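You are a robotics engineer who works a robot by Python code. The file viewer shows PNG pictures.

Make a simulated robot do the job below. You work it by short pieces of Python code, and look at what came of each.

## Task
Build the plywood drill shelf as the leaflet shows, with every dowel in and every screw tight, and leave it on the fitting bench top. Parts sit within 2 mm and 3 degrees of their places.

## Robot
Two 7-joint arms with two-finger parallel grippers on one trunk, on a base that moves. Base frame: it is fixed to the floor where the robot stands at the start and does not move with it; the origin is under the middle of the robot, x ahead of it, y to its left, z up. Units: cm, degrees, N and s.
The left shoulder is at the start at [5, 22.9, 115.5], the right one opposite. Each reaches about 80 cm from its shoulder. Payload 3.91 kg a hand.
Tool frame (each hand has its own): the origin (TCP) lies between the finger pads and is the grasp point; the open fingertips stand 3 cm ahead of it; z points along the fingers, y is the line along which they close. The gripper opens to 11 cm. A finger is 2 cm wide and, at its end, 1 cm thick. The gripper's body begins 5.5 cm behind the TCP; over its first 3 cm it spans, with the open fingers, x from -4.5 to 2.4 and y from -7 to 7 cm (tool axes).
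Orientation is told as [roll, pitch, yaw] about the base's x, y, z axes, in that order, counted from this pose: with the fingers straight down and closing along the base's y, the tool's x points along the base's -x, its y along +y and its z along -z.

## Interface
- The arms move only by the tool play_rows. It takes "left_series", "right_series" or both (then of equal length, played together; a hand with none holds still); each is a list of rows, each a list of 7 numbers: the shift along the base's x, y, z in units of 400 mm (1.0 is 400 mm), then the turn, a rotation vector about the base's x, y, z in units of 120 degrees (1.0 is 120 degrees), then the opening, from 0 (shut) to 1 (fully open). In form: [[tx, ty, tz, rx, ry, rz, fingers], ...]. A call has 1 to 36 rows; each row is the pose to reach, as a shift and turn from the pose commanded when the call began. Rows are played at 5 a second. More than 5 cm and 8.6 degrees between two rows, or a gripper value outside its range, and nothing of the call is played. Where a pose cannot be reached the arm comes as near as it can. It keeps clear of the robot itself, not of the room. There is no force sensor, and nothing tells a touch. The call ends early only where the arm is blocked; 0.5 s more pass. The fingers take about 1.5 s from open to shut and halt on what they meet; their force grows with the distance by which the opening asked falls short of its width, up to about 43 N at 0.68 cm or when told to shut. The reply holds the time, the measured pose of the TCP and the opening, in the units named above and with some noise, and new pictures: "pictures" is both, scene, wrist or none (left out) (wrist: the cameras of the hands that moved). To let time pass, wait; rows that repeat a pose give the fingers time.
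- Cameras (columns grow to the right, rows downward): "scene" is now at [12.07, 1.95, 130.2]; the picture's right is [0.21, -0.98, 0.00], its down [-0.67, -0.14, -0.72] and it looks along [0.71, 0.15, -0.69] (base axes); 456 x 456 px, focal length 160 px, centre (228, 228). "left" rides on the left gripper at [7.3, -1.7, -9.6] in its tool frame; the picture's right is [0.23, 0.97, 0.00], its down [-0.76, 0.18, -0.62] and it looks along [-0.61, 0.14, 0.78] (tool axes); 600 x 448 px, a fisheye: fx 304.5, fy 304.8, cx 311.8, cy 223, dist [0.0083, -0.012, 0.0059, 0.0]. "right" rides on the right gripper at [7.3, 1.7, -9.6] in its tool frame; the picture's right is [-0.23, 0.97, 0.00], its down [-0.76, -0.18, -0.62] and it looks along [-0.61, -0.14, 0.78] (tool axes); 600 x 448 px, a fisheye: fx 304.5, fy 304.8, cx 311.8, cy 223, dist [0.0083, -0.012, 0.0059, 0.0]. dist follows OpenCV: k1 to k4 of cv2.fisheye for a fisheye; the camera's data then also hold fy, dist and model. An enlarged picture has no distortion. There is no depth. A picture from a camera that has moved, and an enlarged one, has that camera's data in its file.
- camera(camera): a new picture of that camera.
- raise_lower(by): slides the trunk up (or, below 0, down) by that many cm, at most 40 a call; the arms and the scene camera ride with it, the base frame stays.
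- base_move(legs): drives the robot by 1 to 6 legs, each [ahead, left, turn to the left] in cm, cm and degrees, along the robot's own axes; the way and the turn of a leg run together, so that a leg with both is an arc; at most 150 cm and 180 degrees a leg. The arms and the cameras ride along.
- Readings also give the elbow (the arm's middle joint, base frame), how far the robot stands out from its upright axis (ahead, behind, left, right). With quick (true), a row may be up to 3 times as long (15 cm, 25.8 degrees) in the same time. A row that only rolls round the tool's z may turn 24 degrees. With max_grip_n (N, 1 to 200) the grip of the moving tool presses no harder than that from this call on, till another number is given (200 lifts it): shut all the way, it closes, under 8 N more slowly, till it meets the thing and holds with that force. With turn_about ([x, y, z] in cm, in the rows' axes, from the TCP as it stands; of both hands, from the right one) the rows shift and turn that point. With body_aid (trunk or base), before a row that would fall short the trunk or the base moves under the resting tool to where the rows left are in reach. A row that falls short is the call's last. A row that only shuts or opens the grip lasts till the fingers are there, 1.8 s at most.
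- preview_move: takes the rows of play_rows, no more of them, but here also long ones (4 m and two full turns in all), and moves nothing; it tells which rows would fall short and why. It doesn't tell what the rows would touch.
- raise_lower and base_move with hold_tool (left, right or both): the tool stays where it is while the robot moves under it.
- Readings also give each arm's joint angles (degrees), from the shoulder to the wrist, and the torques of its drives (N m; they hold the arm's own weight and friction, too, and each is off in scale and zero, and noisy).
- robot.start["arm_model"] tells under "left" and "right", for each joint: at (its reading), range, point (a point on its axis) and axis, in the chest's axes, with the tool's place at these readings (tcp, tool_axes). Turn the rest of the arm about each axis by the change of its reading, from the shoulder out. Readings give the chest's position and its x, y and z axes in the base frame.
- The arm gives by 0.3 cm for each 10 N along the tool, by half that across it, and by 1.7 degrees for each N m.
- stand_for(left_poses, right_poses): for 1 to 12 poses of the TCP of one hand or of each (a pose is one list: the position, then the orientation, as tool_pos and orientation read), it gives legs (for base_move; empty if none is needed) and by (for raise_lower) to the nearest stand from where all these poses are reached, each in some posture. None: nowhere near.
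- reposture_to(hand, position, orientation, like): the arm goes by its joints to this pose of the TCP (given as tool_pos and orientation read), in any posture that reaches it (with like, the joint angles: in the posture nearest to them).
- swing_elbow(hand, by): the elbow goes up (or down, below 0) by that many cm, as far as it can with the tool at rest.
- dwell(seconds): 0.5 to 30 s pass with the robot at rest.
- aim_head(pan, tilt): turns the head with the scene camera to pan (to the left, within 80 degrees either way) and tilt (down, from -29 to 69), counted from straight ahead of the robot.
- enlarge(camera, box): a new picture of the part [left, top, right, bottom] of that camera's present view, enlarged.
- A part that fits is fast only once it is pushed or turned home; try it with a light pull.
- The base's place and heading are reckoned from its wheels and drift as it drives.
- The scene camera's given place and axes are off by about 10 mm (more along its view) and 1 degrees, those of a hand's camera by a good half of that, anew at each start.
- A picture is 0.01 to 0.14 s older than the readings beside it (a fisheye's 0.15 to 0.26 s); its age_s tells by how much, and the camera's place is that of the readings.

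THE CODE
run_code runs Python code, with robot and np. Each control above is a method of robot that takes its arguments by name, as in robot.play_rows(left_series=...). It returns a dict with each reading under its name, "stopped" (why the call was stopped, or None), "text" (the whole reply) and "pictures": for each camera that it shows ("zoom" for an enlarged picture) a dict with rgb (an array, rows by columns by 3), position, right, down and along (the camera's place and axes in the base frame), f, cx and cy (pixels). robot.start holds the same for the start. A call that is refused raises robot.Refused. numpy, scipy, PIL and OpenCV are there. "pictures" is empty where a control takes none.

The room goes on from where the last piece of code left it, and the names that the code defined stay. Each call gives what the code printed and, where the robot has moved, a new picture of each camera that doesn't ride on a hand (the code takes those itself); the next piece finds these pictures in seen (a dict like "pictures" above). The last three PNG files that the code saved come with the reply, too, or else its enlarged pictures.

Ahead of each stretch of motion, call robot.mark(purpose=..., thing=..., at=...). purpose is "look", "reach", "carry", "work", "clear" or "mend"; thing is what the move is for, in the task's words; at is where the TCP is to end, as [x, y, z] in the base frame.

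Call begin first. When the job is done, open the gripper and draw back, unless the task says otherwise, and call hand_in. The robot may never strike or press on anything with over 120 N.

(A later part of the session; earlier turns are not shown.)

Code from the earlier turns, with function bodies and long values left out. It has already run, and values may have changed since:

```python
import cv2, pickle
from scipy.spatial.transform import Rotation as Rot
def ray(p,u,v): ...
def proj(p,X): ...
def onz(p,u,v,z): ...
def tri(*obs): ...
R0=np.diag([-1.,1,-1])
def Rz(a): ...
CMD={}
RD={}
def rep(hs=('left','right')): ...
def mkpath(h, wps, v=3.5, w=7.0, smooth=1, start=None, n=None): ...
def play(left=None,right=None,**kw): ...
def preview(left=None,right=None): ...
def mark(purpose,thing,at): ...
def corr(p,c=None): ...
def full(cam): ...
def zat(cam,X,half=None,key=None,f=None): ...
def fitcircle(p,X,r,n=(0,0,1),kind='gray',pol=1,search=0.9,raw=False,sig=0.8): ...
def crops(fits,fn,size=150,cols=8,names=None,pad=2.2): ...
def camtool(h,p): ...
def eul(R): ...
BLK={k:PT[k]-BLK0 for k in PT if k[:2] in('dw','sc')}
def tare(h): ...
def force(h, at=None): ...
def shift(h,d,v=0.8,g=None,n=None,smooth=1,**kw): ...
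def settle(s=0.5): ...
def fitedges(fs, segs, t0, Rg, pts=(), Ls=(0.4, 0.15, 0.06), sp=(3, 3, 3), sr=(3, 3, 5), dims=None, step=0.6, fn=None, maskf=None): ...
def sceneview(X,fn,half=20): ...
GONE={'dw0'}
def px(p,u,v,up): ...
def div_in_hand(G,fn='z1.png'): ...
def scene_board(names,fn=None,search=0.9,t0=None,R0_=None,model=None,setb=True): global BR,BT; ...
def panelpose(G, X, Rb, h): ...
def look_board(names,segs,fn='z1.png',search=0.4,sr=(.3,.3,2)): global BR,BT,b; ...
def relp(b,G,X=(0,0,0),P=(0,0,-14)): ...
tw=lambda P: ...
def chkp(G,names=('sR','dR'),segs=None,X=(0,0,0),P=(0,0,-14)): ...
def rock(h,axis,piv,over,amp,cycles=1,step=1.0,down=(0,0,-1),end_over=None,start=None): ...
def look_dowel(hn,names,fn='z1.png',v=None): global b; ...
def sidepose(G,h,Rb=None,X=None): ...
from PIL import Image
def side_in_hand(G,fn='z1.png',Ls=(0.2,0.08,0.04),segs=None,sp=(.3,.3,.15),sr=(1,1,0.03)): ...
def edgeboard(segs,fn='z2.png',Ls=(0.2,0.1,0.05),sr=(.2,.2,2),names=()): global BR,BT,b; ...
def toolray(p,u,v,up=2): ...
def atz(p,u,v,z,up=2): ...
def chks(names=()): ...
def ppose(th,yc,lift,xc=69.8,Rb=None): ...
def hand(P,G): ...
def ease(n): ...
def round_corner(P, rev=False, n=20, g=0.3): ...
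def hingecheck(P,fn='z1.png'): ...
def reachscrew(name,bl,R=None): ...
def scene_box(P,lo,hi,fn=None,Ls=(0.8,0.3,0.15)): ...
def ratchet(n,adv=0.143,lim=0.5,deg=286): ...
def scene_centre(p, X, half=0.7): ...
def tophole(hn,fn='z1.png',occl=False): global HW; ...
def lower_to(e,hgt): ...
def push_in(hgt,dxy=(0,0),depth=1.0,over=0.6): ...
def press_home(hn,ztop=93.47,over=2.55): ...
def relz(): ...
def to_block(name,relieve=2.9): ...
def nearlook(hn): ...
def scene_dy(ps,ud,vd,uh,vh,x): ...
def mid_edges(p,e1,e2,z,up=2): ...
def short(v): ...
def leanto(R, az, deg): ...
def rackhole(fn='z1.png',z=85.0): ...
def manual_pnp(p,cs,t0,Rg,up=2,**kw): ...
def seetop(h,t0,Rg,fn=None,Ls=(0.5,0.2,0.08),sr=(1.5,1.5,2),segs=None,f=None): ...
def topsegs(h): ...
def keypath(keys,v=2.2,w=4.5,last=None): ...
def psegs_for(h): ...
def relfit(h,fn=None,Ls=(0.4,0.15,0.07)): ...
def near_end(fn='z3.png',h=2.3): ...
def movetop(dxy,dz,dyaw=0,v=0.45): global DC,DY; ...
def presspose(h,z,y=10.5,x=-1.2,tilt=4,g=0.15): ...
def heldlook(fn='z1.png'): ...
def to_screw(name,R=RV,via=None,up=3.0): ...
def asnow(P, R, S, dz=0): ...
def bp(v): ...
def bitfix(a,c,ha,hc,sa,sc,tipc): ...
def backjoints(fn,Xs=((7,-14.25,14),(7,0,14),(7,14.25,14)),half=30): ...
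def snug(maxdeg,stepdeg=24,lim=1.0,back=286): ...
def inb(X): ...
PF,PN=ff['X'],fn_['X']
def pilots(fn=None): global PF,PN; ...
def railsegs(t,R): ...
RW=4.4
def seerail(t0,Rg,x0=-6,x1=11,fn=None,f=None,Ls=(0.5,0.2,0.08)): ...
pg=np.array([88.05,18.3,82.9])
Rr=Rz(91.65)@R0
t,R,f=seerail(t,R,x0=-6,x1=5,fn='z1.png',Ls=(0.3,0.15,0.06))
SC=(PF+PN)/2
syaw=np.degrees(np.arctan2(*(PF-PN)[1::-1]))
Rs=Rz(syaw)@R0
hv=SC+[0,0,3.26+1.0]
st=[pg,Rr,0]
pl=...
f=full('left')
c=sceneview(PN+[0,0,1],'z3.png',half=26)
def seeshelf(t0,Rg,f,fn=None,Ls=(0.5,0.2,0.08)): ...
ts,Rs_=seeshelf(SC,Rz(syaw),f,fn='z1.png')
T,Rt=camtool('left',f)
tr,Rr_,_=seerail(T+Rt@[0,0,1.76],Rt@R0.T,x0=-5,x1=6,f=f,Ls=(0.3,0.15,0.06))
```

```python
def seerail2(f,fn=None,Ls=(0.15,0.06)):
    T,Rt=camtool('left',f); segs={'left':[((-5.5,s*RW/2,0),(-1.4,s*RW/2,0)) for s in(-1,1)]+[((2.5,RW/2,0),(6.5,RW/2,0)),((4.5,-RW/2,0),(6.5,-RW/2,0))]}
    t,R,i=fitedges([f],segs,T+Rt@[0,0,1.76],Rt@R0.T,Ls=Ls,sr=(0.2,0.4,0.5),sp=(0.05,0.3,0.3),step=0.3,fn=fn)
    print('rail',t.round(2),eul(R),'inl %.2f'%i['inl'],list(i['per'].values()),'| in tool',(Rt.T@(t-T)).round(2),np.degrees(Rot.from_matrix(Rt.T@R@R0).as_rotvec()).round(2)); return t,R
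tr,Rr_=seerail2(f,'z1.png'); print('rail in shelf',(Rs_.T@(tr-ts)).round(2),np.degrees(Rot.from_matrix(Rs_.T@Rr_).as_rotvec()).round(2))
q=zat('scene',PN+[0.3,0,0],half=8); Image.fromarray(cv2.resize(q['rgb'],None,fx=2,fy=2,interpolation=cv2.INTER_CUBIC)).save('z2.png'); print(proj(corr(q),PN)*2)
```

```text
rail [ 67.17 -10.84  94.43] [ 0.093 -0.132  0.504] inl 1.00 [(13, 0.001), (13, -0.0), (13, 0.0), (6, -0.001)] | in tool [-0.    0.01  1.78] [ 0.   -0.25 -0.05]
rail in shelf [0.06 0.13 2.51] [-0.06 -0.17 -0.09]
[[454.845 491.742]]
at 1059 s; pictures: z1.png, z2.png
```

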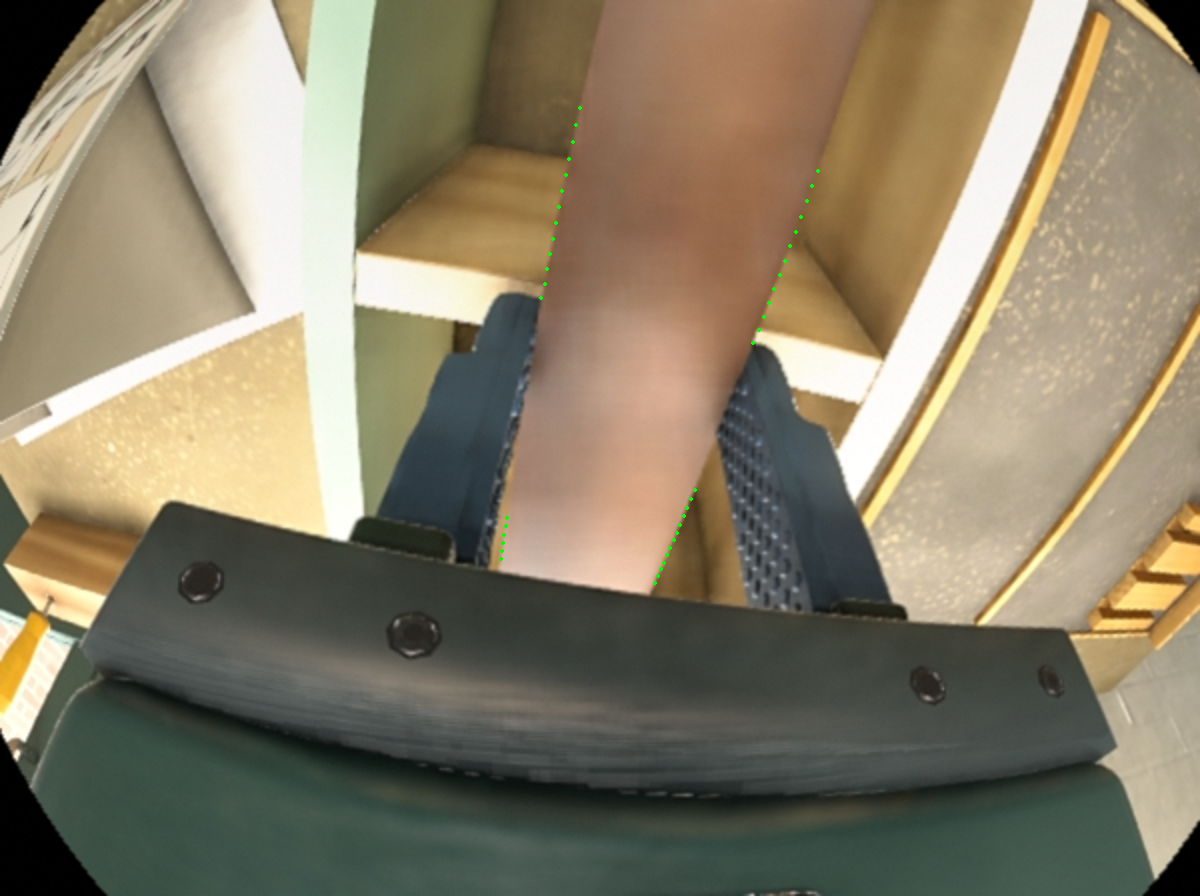

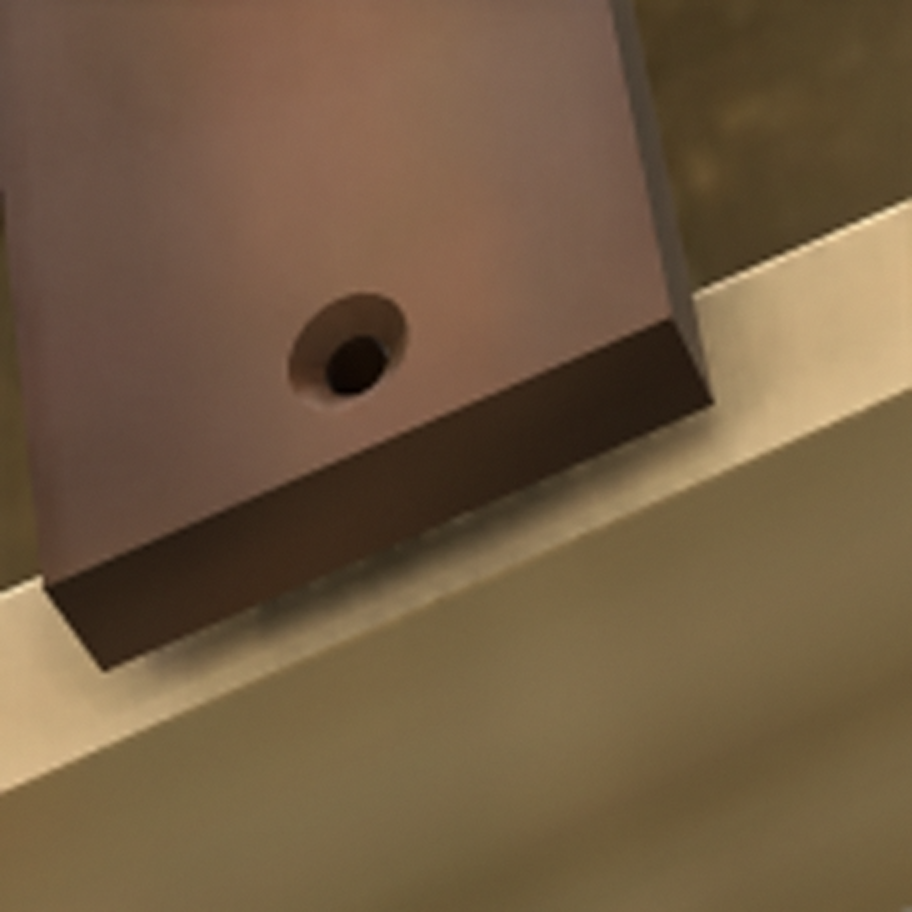

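```python
p1=CMD['left'][0]+[-0.12,-0.14,-0.8]; R1=Rz(0.08)@CMD['left'][1]
play(left=mkpath('left',[(p1,R1,0)],v=0.4)); settle(); rep(('left',))
def railcheck():
    f=full('left'); ts,Rs_=seeshelf(SC,Rz(syaw),f,Ls=(0.3,0.15,0.08)); tr,Rr_=seerail2(f)
    print('rail in shelf',(Rs_.T@(tr-ts)).round(2),np.degrees(Rot.from_matrix(Rs_.T@Rr_).as_rotvec()).round(2))
    q=zat('scene',PN+[0.3,0,0.3],half=16); Image.fromarray(cv2.resize(q['rgb'],None,fx=2,fy=2,interpolation=cv2.INTER_CUBIC)).save('z2.png'); return q,(Rs_.T@(tr-ts))[2]
q,hz=railcheck()
```

```text
t 1060.8 stopped None base [20.19, -12.82, -16.0] chest z 119.2
left [ 66.97 -11.09  95.46] [0.0, 0.1, 0.6] w 4.32 err [ 0.03 -0.04  0.03] [-0.    0.1  -0.15] 
    q [92.7, 37.9, -102.2, 104.2, 89.5, -79.2, 82.5] elbow [60.92, 18.06, 119.9]
shelf [ 67.08 -11.05  91.92] [ 0.111 -0.056  0.585] inl 0.93 [(10, 0.004), (10, -0.006), (16, 0.004), (11, -0.007), (32, -0.004), (26, 0.004), (6, 0.022), (5, -0.011), (6, -0.018), (5, 0.027)]
rail [ 67.07 -11.14  93.52] [ 0.023 -0.189  0.505] inl 1.00 [(13, 0.001), (13, -0.001), (13, 0.0), (6, -0.001)] | in tool [-0.    0.01  1.78] [ 0.   -0.25 -0.05]
rail in shelf [-0.01 -0.09  1.6 ] [-0.09 -0.13 -0.08]
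at 1061 s; pictures: scene, z2.png
```

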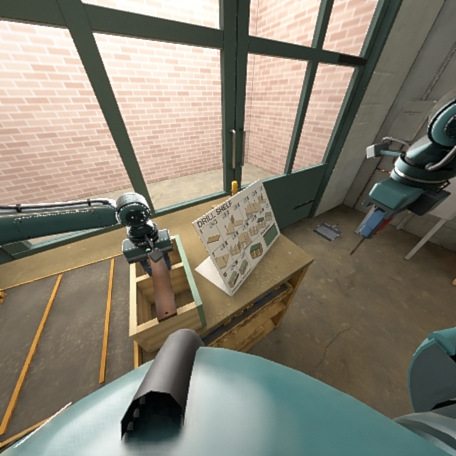

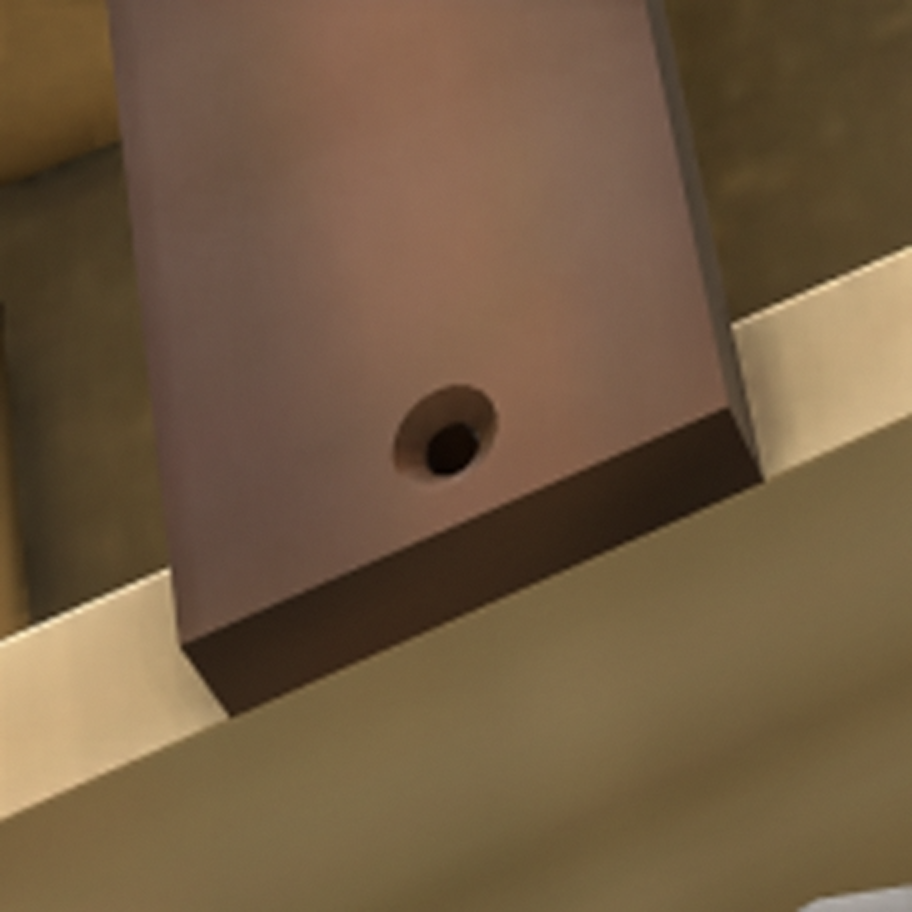

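```python
def nearend(q,hole,top,bot,edge,z):
    Hn=onz(*px(q,*hole,2),z); A=[onz(*px(q,*uv,2),z) for uv in top]; B=[onz(*px(q,*uv,2),z-1.5) for uv in bot]; E=[onz(*px(q,*uv,2),91.97) for uv in edge]
    M=Rz(-syaw); print('hole-pilot',(M@(Hn-PN)).round(2),'top corners',[(M@(x-PN)).round(2)[:2] for x in A],'bottom',[(M@(x-PN)).round(2)[:2] for x in B],'panel edges',[(M@(x-PN)).round(2)[0] for x in E])
for z in (93.5,93.55,93.6): nearend(q,(445,435),[(183,647),(729,406)],[(231,717),(765,482)],[(0,818),(912,414),(0,642),(912,247)],z)
```

```text
hole-pilot [ 0.02 -0.05  1.53] top corners [array([-0.77,  2.13]), array([-0.76, -2.25])] bottom [array([-0.73,  2.15]), array([-0.76, -2.25])] panel edges [np.float64(-0.7), np.float64(-0.72), np.float64(0.71), np.float64(0.71)]
hole-pilot [-0.01 -0.06  1.58] top corners [array([-0.8 ,  2.12]), array([-0.79, -2.26])] bottom [array([-0.76,  2.14]), array([-0.78, -2.26])] panel edges [np.float64(-0.7), np.float64(-0.72), np.float64(0.71), np.float64(0.71)]
hole-pilot [-0.03 -0.07  1.63] top corners [array([-0.82,  2.11]), array([-0.81, -2.26])] bottom [array([-0.78,  2.13]), array([-0.81, -2.26])] panel edges [np.float64(-0.7), np.float64(-0.72), np.float64(0.71), np.float64(0.71)]
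at 1061 s; pictures: none, as the robot has not moved
```

```python
tare('left'); p1=CMD['left'][0]+[0.01,0.08,0]; R1=Rz(0.05)@CMD['left'][1]
play(left=[[p1+[0,0,-0.03],R1,0],[p1+[0,0,-0.1],R1,0],[p1+[0,0,-0.22],R1,0]]); settle(); rep(('left',)); print(force('left').round(1)); q,hz=railcheck()
```

```text
t 1062.1 stopped None base [20.19, -12.82, -16.0] chest z 119.2
left [ 67.02 -11.04  95.28] [0.0, 0.2, 0.7] w 4.32 err [ 0.07 -0.07  0.07] [-0.   0.2 -0.1] 
    q [92.5, 38.0, -102.3, 104.1, 89.5, -79.2, 82.3] elbow [60.89, 17.93, 119.97]
[ 0.5  0.6 -0.8]
shelf [ 66.98 -11.    91.85] [ 0.082 -0.001  0.646] inl 0.90 [(10, 0.004), (10, -0.005), (17, 0.003), (12, -0.007), (32, -0.003), (28, 0.004), (5, 0.029), (6, -0.015), (6, -0.009), (6, 0.019)]
rail [ 67.02 -11.02  93.36] [0.007 0.012 0.59 ] inl 1.00 [(13, 0.0), (13, -0.001), (13, 0.0), (6, -0.001)] | in tool [-0.    0.01  1.78] [ 0.   -0.22 -0.05]
rail in shelf [ 0.04 -0.02  1.51] [-0.07  0.01 -0.06]
at 1062 s; pictures: scene, z2.png
```

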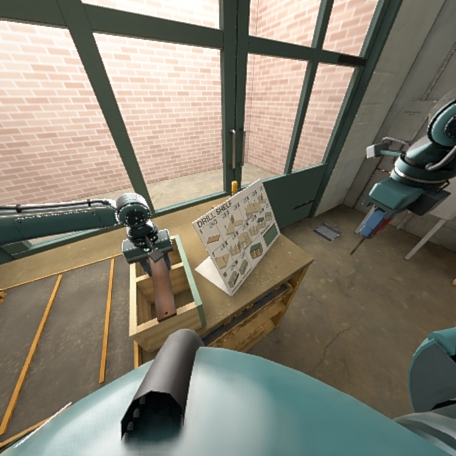

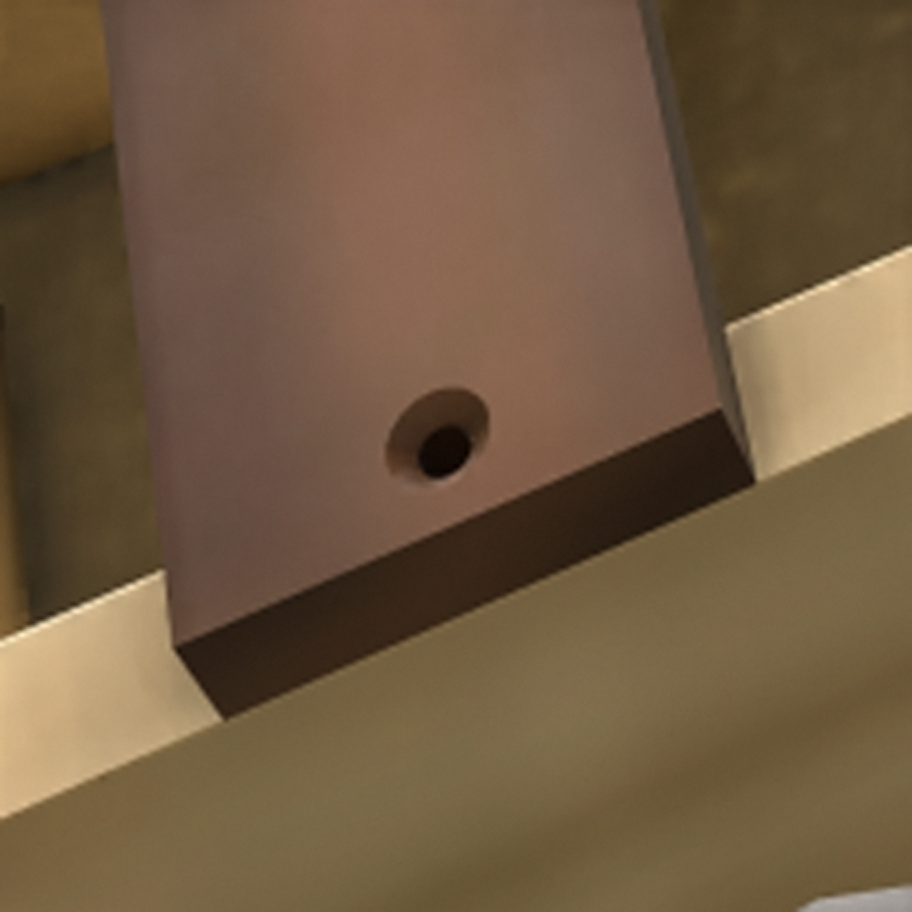

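```python
BLKT=np.array([51.96,39.06,82.08]); BLKR=Rz(-1.0)
p0,Rc,_=CMD['left']; p0=p0+[0,0,0.05]; X=BLKT+BLKR@BLK['sc2']; hv=X+[0,0,7.3]; RV2=Rz(-88.7)@R0
st=[p0,Rc,0.5]
pl0=[[p0,Rc,0.3],[p0,Rc,0.36],[p0,Rc,0.42],st]
pl=mkpath('left',[(p0+[0,0,2.5],None,0.5,1.2),(p0+[0,5,4],Rz(-8)@Rc,0.4),(np.array([64,24,97.]),Rz(35)@RV2,0.25),(hv+[0,-5,1.5],Rz(4)@RV2,0.22),(hv,RV2,0.22,2.5)],v=4.5,smooth=1,start=st)
print(len(pl),preview(left=pl0+pl)); mark('clear','rail',p0+[0,0,2.5]); play(left=pl0+pl[:3])
mark('reach','screw',X+[0,0,2.3]); play(left=pl[3:]); settle(); rep(('left',))
q=zat('scene',PN+[0.3,0,0.3],half=16); Image.fromarray(cv2.resize(q['rgb'],None,fx=2,fy=2,interpolation=cv2.INTER_CUBIC)).save('z2.png')
q2=zat('scene',PF+[0.3,0,0.3],half=12); Image.fromarray(cv2.resize(q2['rgb'],None,fx=2,fy=2,interpolation=cv2.INTER_CUBIC)).save('z3.png')
f=full('left'); Image.fromarray(f['rgb']).save('z1.png'); print([proj(corr(f),BLKT+BLKR@BLK[n])[0].round(0) for n in('sc1','sc2')])
```

```text
19 every row is in reach
t 1068.5 stopped None base [20.19, -12.82, -16.0] chest z 119.3
left [62.59 52.11 89.88] [-0.1, -0.3, -88.6] w 2.39 err [-0.07 -0.15 -0.04] [-0.3   0.09  0.1 ] 
    q [94.7, 97.6, -116.7, 58.6, 101.5, -71.1, -113.6] elbow [37.67, 38.33, 118.26]
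[array([294., 220.]), array([315., 139.])]
at 1069 s; pictures: scene, z2.png, z3.png, z1.png
```

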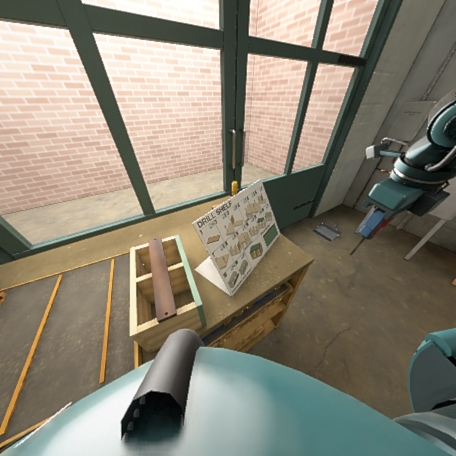

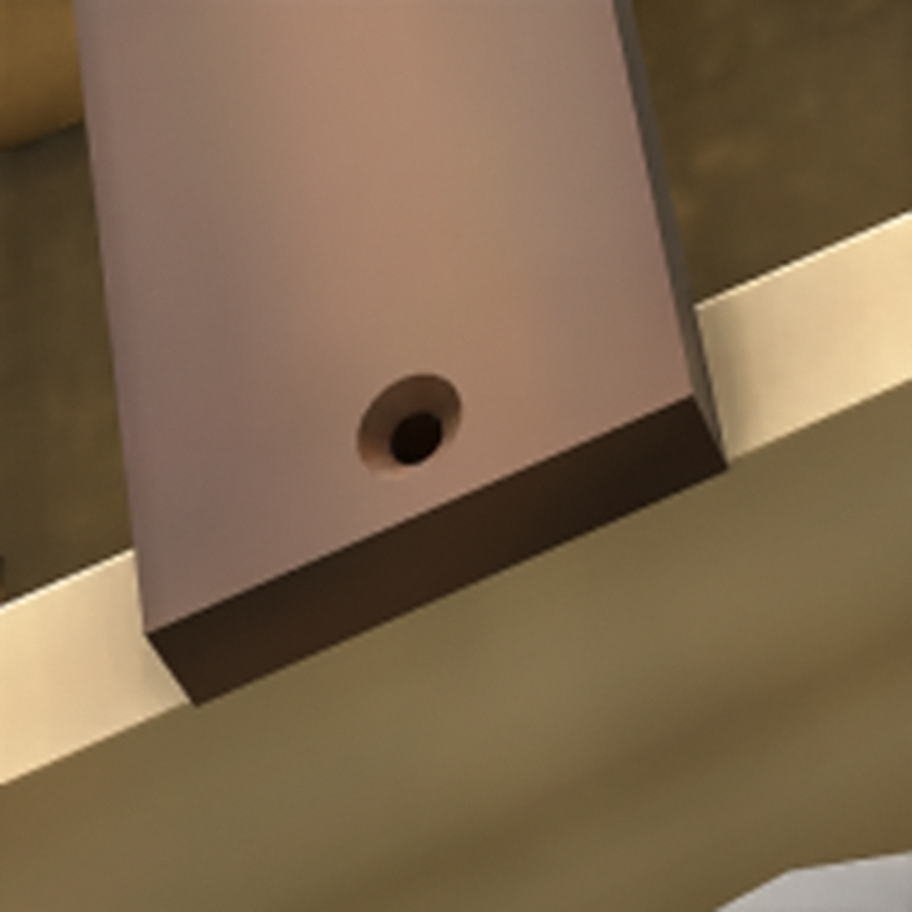

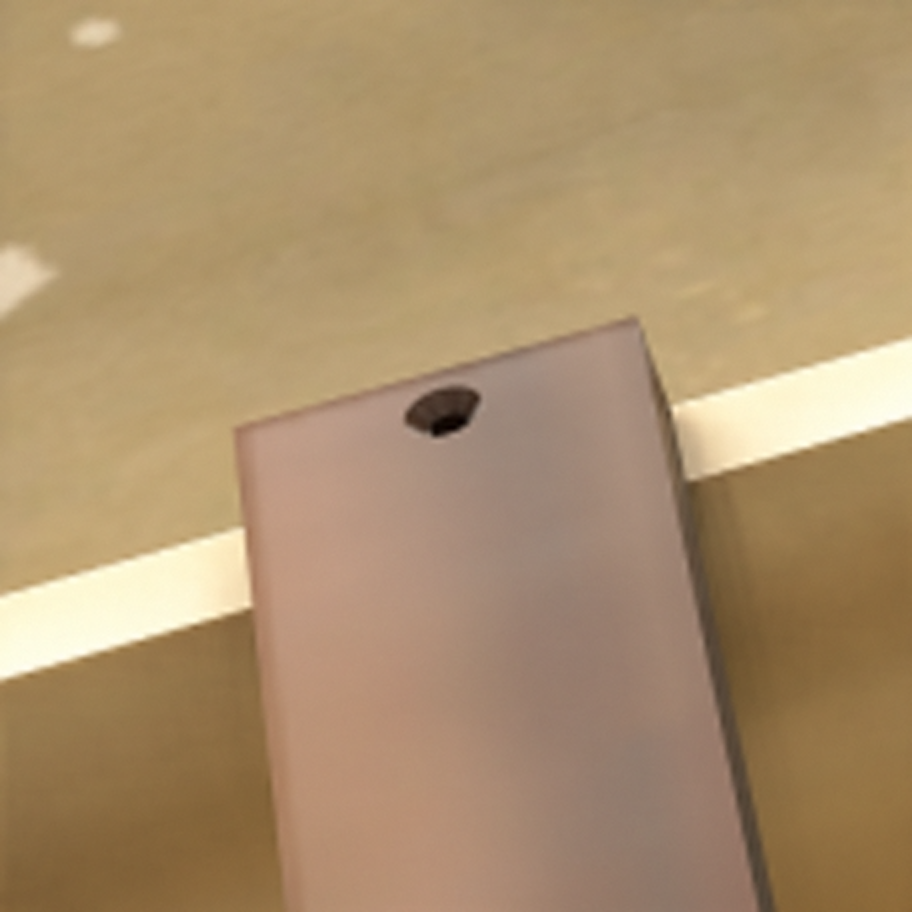

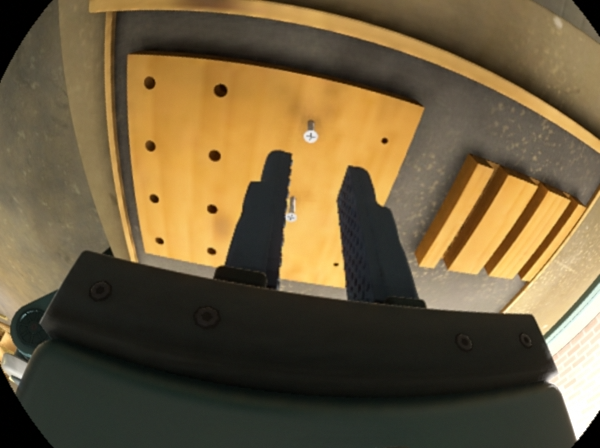

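```python
def railstate(fn=None,fs=None,skip=()):
    fs=fs or full('scene'); Rg=Rz(syaw)
    segs={'scene':[((-13,y,0),(-1.2,y,0)) for y in(-7,7)]+[((1.2,y,0),(13,y,0)) for y in(-7,7)]+[((-14.5,y,0),(14.5,y,0)) for y in(-8.5,8.5)]+[((x,s*3.2,0),(x,s*6.7,0)) for x in(-15+0.04,-13.54,13.54,15-0.04) for s in(-1,1)]}
    ts,Rs_,i=fitedges([fs],segs,SC,Rg,Ls=(0.4,0.15,0.08),sr=(0.1,0.1,2),sp=(1,1,0.02),step=0.6); print('shelf',ts.round(2),eul(Rs_),'inl %.2f'%i['inl'],[v[1] for v in i['per'].values()])
    out=[]
    for sx in(-1,1):
        X=ts+Rs_@[sx*14.25,0,1.5]; ft=fitcircle(zat('scene',X,half=10,f=fs),X,0.42,search=0.3,pol=1); out.append(ft); print('hole',sx,(Rs_.T@(ft['X']-X)).round(2),'r %.3f res %.3f'%(ft['r'],ft['res']))
    if fn: crops(out,fn,size=300)
    segs={'scene':[((-14.5,s*2.2,0),(14.5,s*2.2,0)) for s in(-1,1)]+[((s*15,-2,0),(s*15,2,0)) for s in(-1,1)]}
    tr,Rr_,i=fitedges([fs],segs,ts+[0,0,1.5],Rs_,Ls=(0.2,0.1,0.06),sr=(0.05,0.05,2),sp=(1,1,0.01),step=0.5); print('rail in shelf',(Rs_.T@(tr-ts)).round(2),'yaw %.2f'%(eul(Rr_)[2]-eul(Rs_)[2]),'inl %.2f'%i['inl'],[v[1] for v in i['per'].values()])
    return ts,Rs_
ts,Rs_=railstate('z1.png')
```

```text
shelf [ 67.04 -10.9   91.98] [0.047 0.077 0.686] inl 0.67 [0.035, -0.018, 0.041, -0.028, -0.007, 0.009, -0.009, 0.007, 0.051, -0.046, -0.014, 0.012, 0.031, -0.033]
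hole -1 [ 0.01  0.04 -0.  ] r 0.383 res 0.014
hole 1 [-0.07 -0.02 -0.  ] r 0.404 res 0.009
rail in shelf [-0.08  0.    1.54] yaw -0.11 inl 0.95 [-0.002, 0.002, -0.001, 0.001]
at 1069 s; pictures: z1.png
```

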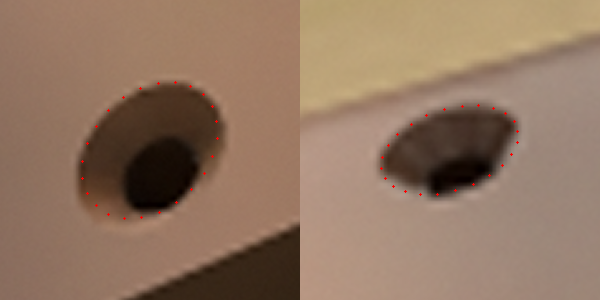

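```python
def onescrew(name):
    f=full('left'); X=BLKT+BLKR@BLK[name]; ft=fitcircle(zat('left',X,f=f),X,0.39,kind='sat',search=0.9); T,Rt=camtool('left',f)
    print(name,ft['X'].round(2),'r %.3f res %.3f'%(ft['r'],ft['res']),'in tool',(Rt.T@(ft['X']-T)).round(2)); return dict(f=f,pos={name:ft['X']},T=T,Rt=Rt),ft
bl,ft=onescrew('sc2')
if ft['res']<0.01 and abs(ft['r']-0.393)<0.012:
    BLKT=BLKT+(ft['X']-(BLKT+BLKR@BLK['sc2'])); pg=reachscrew('sc2',bl,RV2); rep(('left',))
```

```text
sc2 [62.38 52.33 82.62] r 0.389 res 0.001 in tool [ 0.28 -0.3   7.03]
head before closing [-0.14 -0.03  2.3 ] r 0.386 res 0.001 z head 2.36
t 1070.5 stopped None base [20.19, -12.82, -16.0] chest z 119.3
left [62.32 52.51 85.09] [0.1, 0.2, -88.4] w 1.77 err [-0.03 -0.02 -0.11] [ 0.2  -0.09  0.3 ] 
    q [89.3, 92.3, -127.0, 53.4, 114.6, -60.4, -118.2] elbow [40.42, 37.74, 117.89]
at 1070 s; pictures: scene, z1.png
```

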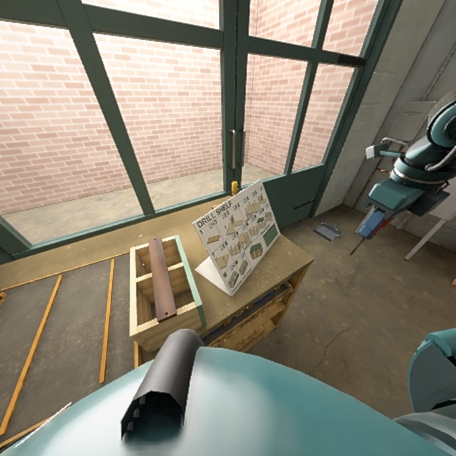

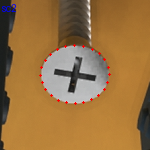

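```python
p0=CMD['left'][0]; H=PF+[0,0,1.5]; st=[p0+[0,0,1.8],RV2,0]
pl=mkpath('left',[(p0+[0,-1,6],RV2,0,2.0),(np.array([69,26,98.]),RV2,0),(H+[-2,6,9],RV2,0),(H+[0,0.2,7.1],RV2,0,1.8)],v=4.5,smooth=1,start=st)
print(len(pl),preview(left=pl))
play(left=[[p0,RV2,0]]*4); mark('carry','screw',H+[0,0,4.1]); shift('left',[0,0,1.8],v=0.6); GONE.add('sc2'); print(RD['left_width'])
a0=heldlook('z3.png')
if 0.5<RD['left_width']<0.8:
    play(left=pl); settle(); rep(('left',)); a=heldlook(); c=sceneview(H+[0,0,1.0],'z2.png',half=12)
```

```text
21 every row is in reach
0.64
t 1077.9 stopped None base [20.19, -12.82, -16.0] chest z 119.09
left [ 81.33 -10.47 100.47] [0.1, 0.2, -88.4] w 0.64 err [ 0.05  0.08 -0.1 ] [ 0.2  -0.09  0.3 ] 
    q [93.4, 27.9, -95.5, 66.5, 94.1, -87.8, -34.5] elbow [61.82, 12.66, 120.58]
at 1078 s; pictures: scene, z3.png, z1.png, z2.png
```

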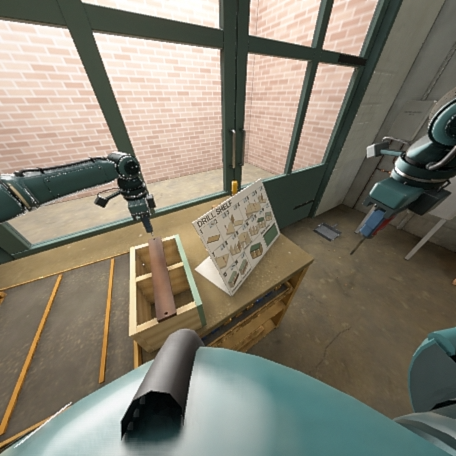

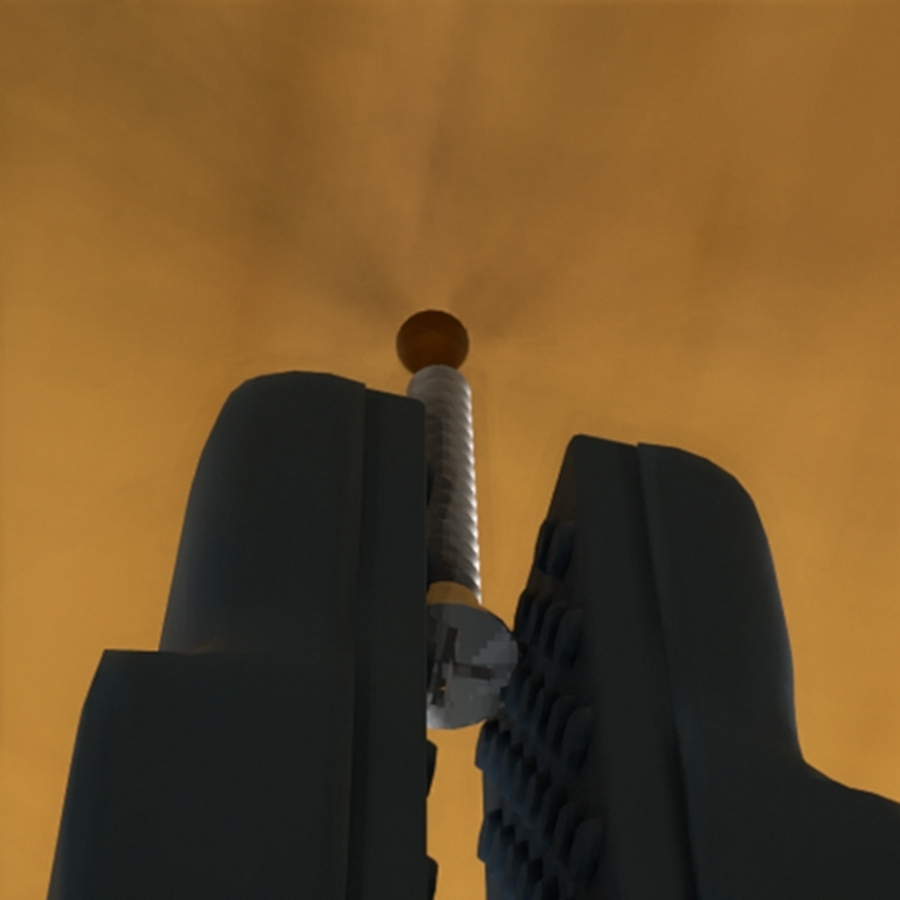

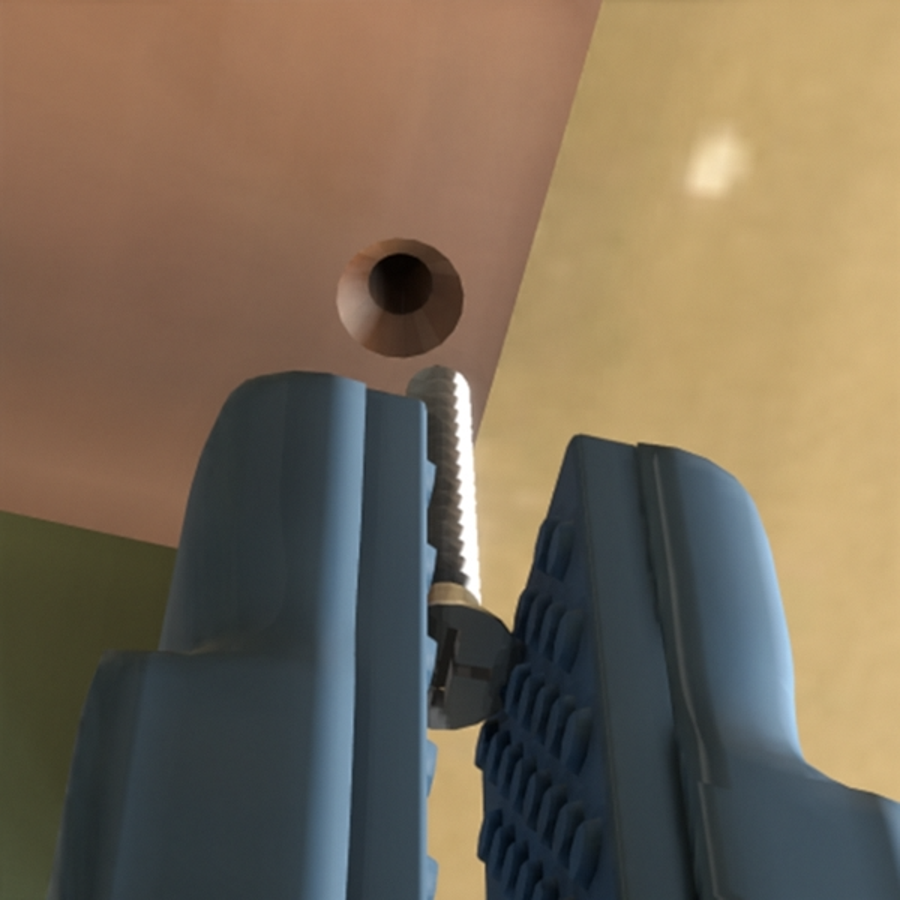

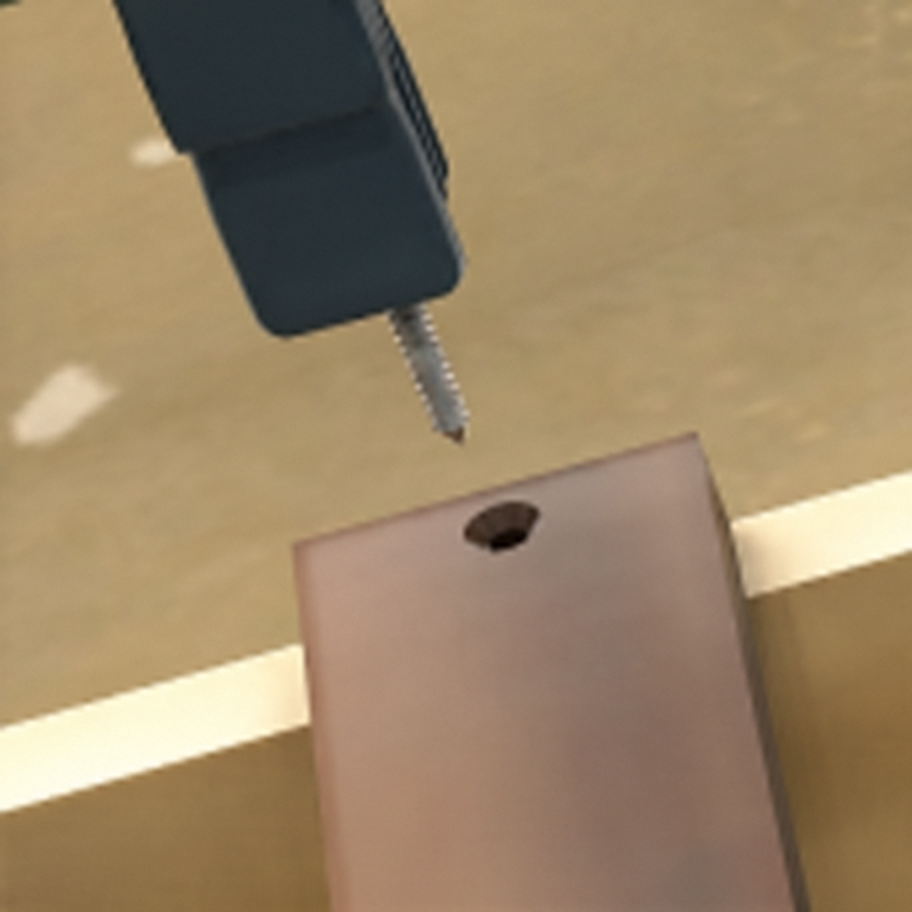

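```python
Hh,e1=tri(px(a,400,297,1.5),px(c,501,526,2)); Tp,e2=tri(px(a,439,393,1.5),px(c,452,420,2))
f=full('left'); T,Rt=camtool('left',f)
print(Hh.round(2),e1,Tp.round(2),e2,'d',(Hh-Tp).round(2),'tip in tool',(Rt.T@(Tp-T)).round(2))
for zh in (2.3,2.45): print('head',(Rt.T@(onz(*px(a,453,666,1.5),T[2]-zh)-T)).round(2))
# lean seen from the scene camera
o,d=ray(*px(c,407,310,2)); n=np.cross(d,Tp-o); n/=np.linalg.norm(n); print('scene lean about x (deg)',np.degrees(np.arcsin(n[2])).round(2),n.round(2))
```

```text
[ 81.11 -10.75  93.56] [0.014, 0.014] [ 81.34 -10.66  95.01] [0.016, 0.016] d [-0.23 -0.09 -1.46] tip in tool [-0.16 -0.03  5.45]
head [-0.12  0.01  2.3 ]
head [-0.21  0.04  2.45]
scene lean about x (deg) 0.48 [-0.14  0.99  0.01]
at 1078 s; pictures: none, as the robot has not moved
```

```python
shift('left',[-0.18,-0.06,-1.15],v=0.5); settle(); rep(('left',)); a=heldlook(); c=sceneview(H+[0,0,1.0],'z2.png',half=12)
```

```text
t 1079.5 stopped None base [20.19, -12.82, -16.0] chest z 119.09
left [ 81.13 -10.64  99.37] [0.1, 0.2, -88.4] w 0.64 err [ 0.03 -0.03 -0.05] [ 0.2  -0.09  0.3 ] 
    q [92.2, 28.1, -95.6, 67.2, 93.4, -86.6, -33.9] elbow [62.39, 12.57, 120.25]
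at 1080 s; pictures: scene, z1.png, z2.png
```

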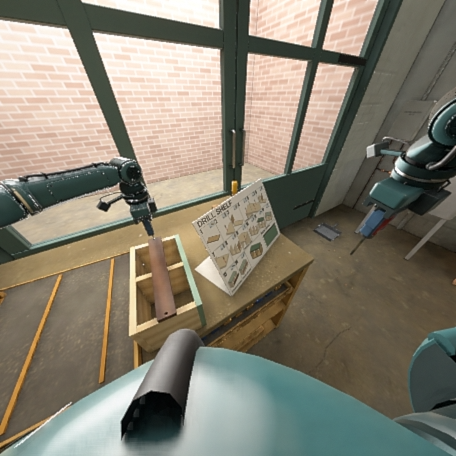

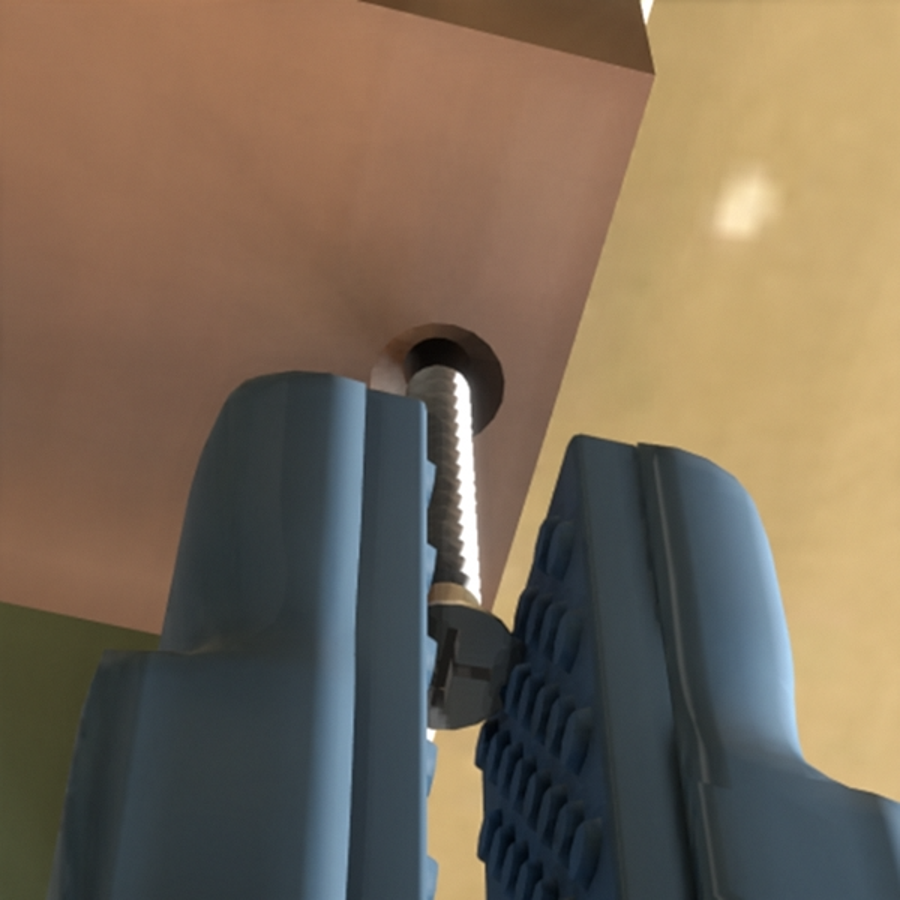

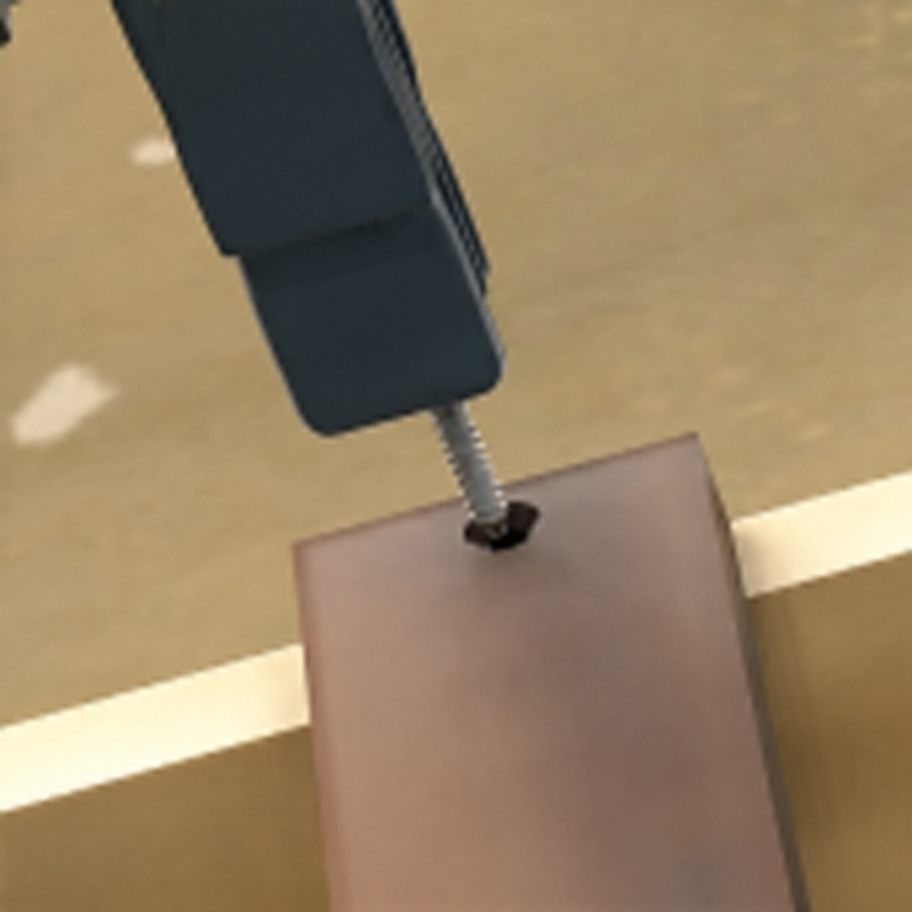

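```python
Hh,e1=tri(px(a,437.5,384,1.5),px(c,501,526,2)); Tp,e2=tri(px(a,439,393,1.5),px(c,491,511,2)); print('d',(Hh-Tp).round(2))
tare('left'); shift('left',[0.05,-0.02,-1.75],v=0.35,smooth=0); settle(); rep(('left',)); print(force('left').round(1))
a=heldlook(); c=sceneview(H+[0,0,1.0],'z2.png',half=12)
```

```text
d [ 0.   -0.05 -0.24]
t 1081.4 stopped None base [20.19, -12.82, -16.0] chest z 119.1
left [ 81.08 -10.73  97.95] [0.2, 0.2, -88.4] w 0.64 err [-0.07 -0.1   0.28] [ 0.2  -0.19  0.3 ] 
    q [90.7, 27.9, -95.7, 66.9, 92.5, -85.3, -33.9] elbow [62.19, 12.39, 119.18]
[ 0.5 -1.3 -4.5]
at 1081 s; pictures: scene, z1.png, z2.png
```

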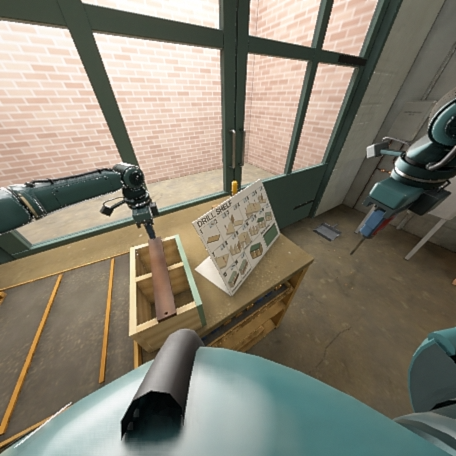

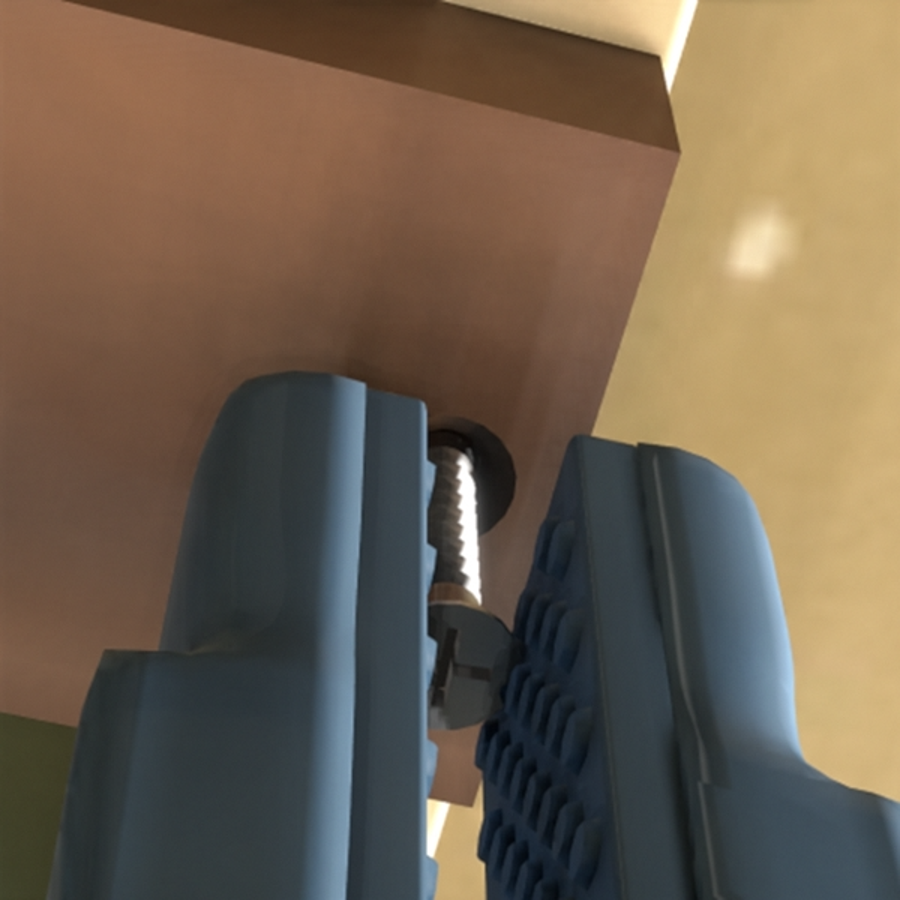

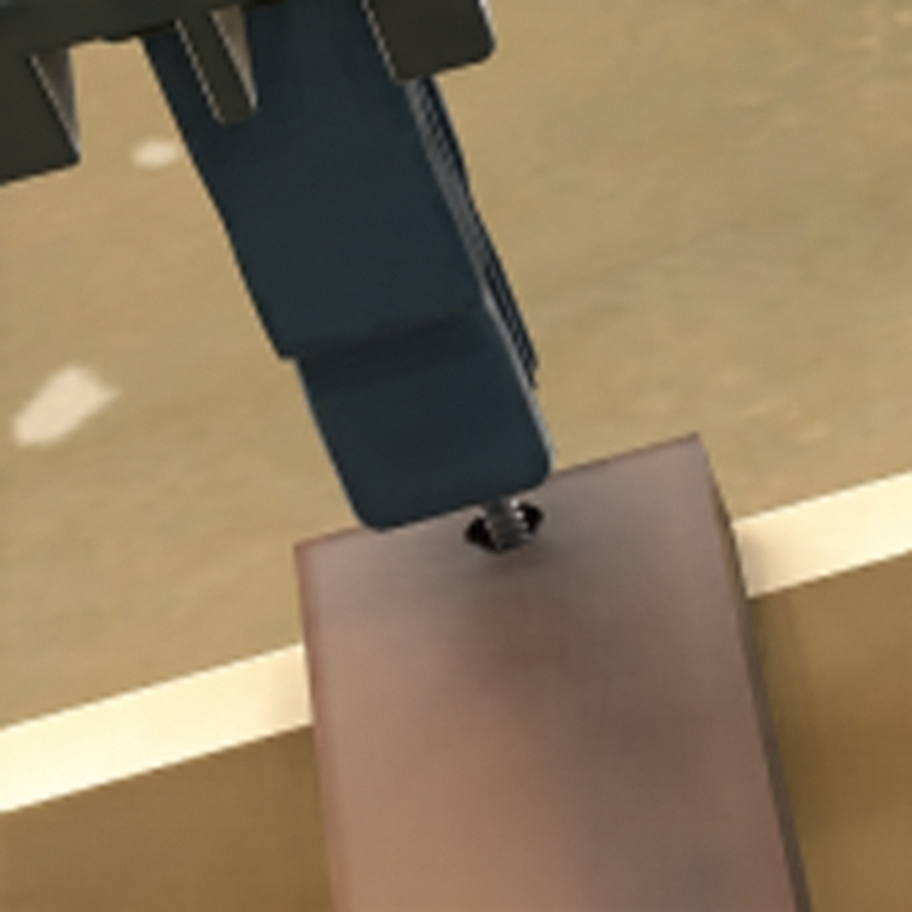

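```python
f=full('left')
def endfit(f,sx,fn=None,fn2=None):
    e=0.0
    segs={'left':[((sx*15,3.0,0),(sx*15,6.6,0)),((sx*13.5,3.0,0),(sx*13.5,6.6,0)),((sx*6,7,0),(sx*13,7,0)),((sx*6,8.5,0),(sx*14.7,8.5,0)),((sx*15,7.1,0),(sx*15,8.4,0)),((sx*4,-7,0),(sx*10,-7,0)),((sx*4,-8.5,0),(sx*10,-8.5,0))]}
    ts,Rs_,i=fitedges([f],segs,SC,Rz(syaw),Ls=(0.4,0.15,0.08),sr=(0.3,0.3,1),sp=(1,1,0.3),step=0.4,fn=fn); print('shelf',ts.round(2),eul(Rs_),'inl %.2f'%i['inl'],list(i['per'].values()))
    segs={'left':[((sx*6,2.2,0),(sx*14.8,2.2,0)),((sx*6,-2.2,0),(sx*12,-2.2,0)),((sx*15,0.3,0),(sx*15,2.1,0))]}
    tr,Rr_,i=fitedges([f],segs,ts+Rs_@[0,0,1.5],Rs_,Ls=(0.25,0.1,0.06),sr=(0.02,0.02,1),sp=(1,1,0.01),step=0.3,fn=fn2)
    print('rail hole - pilot',(Rs_.T@(tr+Rr_@[sx*14.25,0,0]-ts)-[sx*14.25,0,0]).round(2),'yaw %.2f'%(eul(Rr_)[2]-eul(Rs_)[2]),'inl %.2f'%i['inl'],list(i['per'].values())); return ts,Rs_
ts,Rs_=endfit(f,1,'z1.png','z2.png')
q=zat('left',ts+Rs_@[14.6,2.6,0.3],half=36,f=f); Image.fromarray(cv2.resize(q['rgb'],None,fx=1.5,fy=1.5,interpolation=cv2.INTER_CUBIC)).save('z3.png')
```

```text
shelf [ 67.03 -10.91  91.88] [-0.677  0.058  0.438] inl 1.00 [(9, 0.006), (9, -0.007), (8, 0.001), (3, 0.001), (15, -0.003), (15, 0.002)]
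rail hole - pilot [-0.14 -0.07  1.53] yaw -0.10 inl 1.00 [(29, 0.001), (20, -0.001), (6, -0.0)]
at 1081 s; pictures: z1.png, z2.png, z3.png
```

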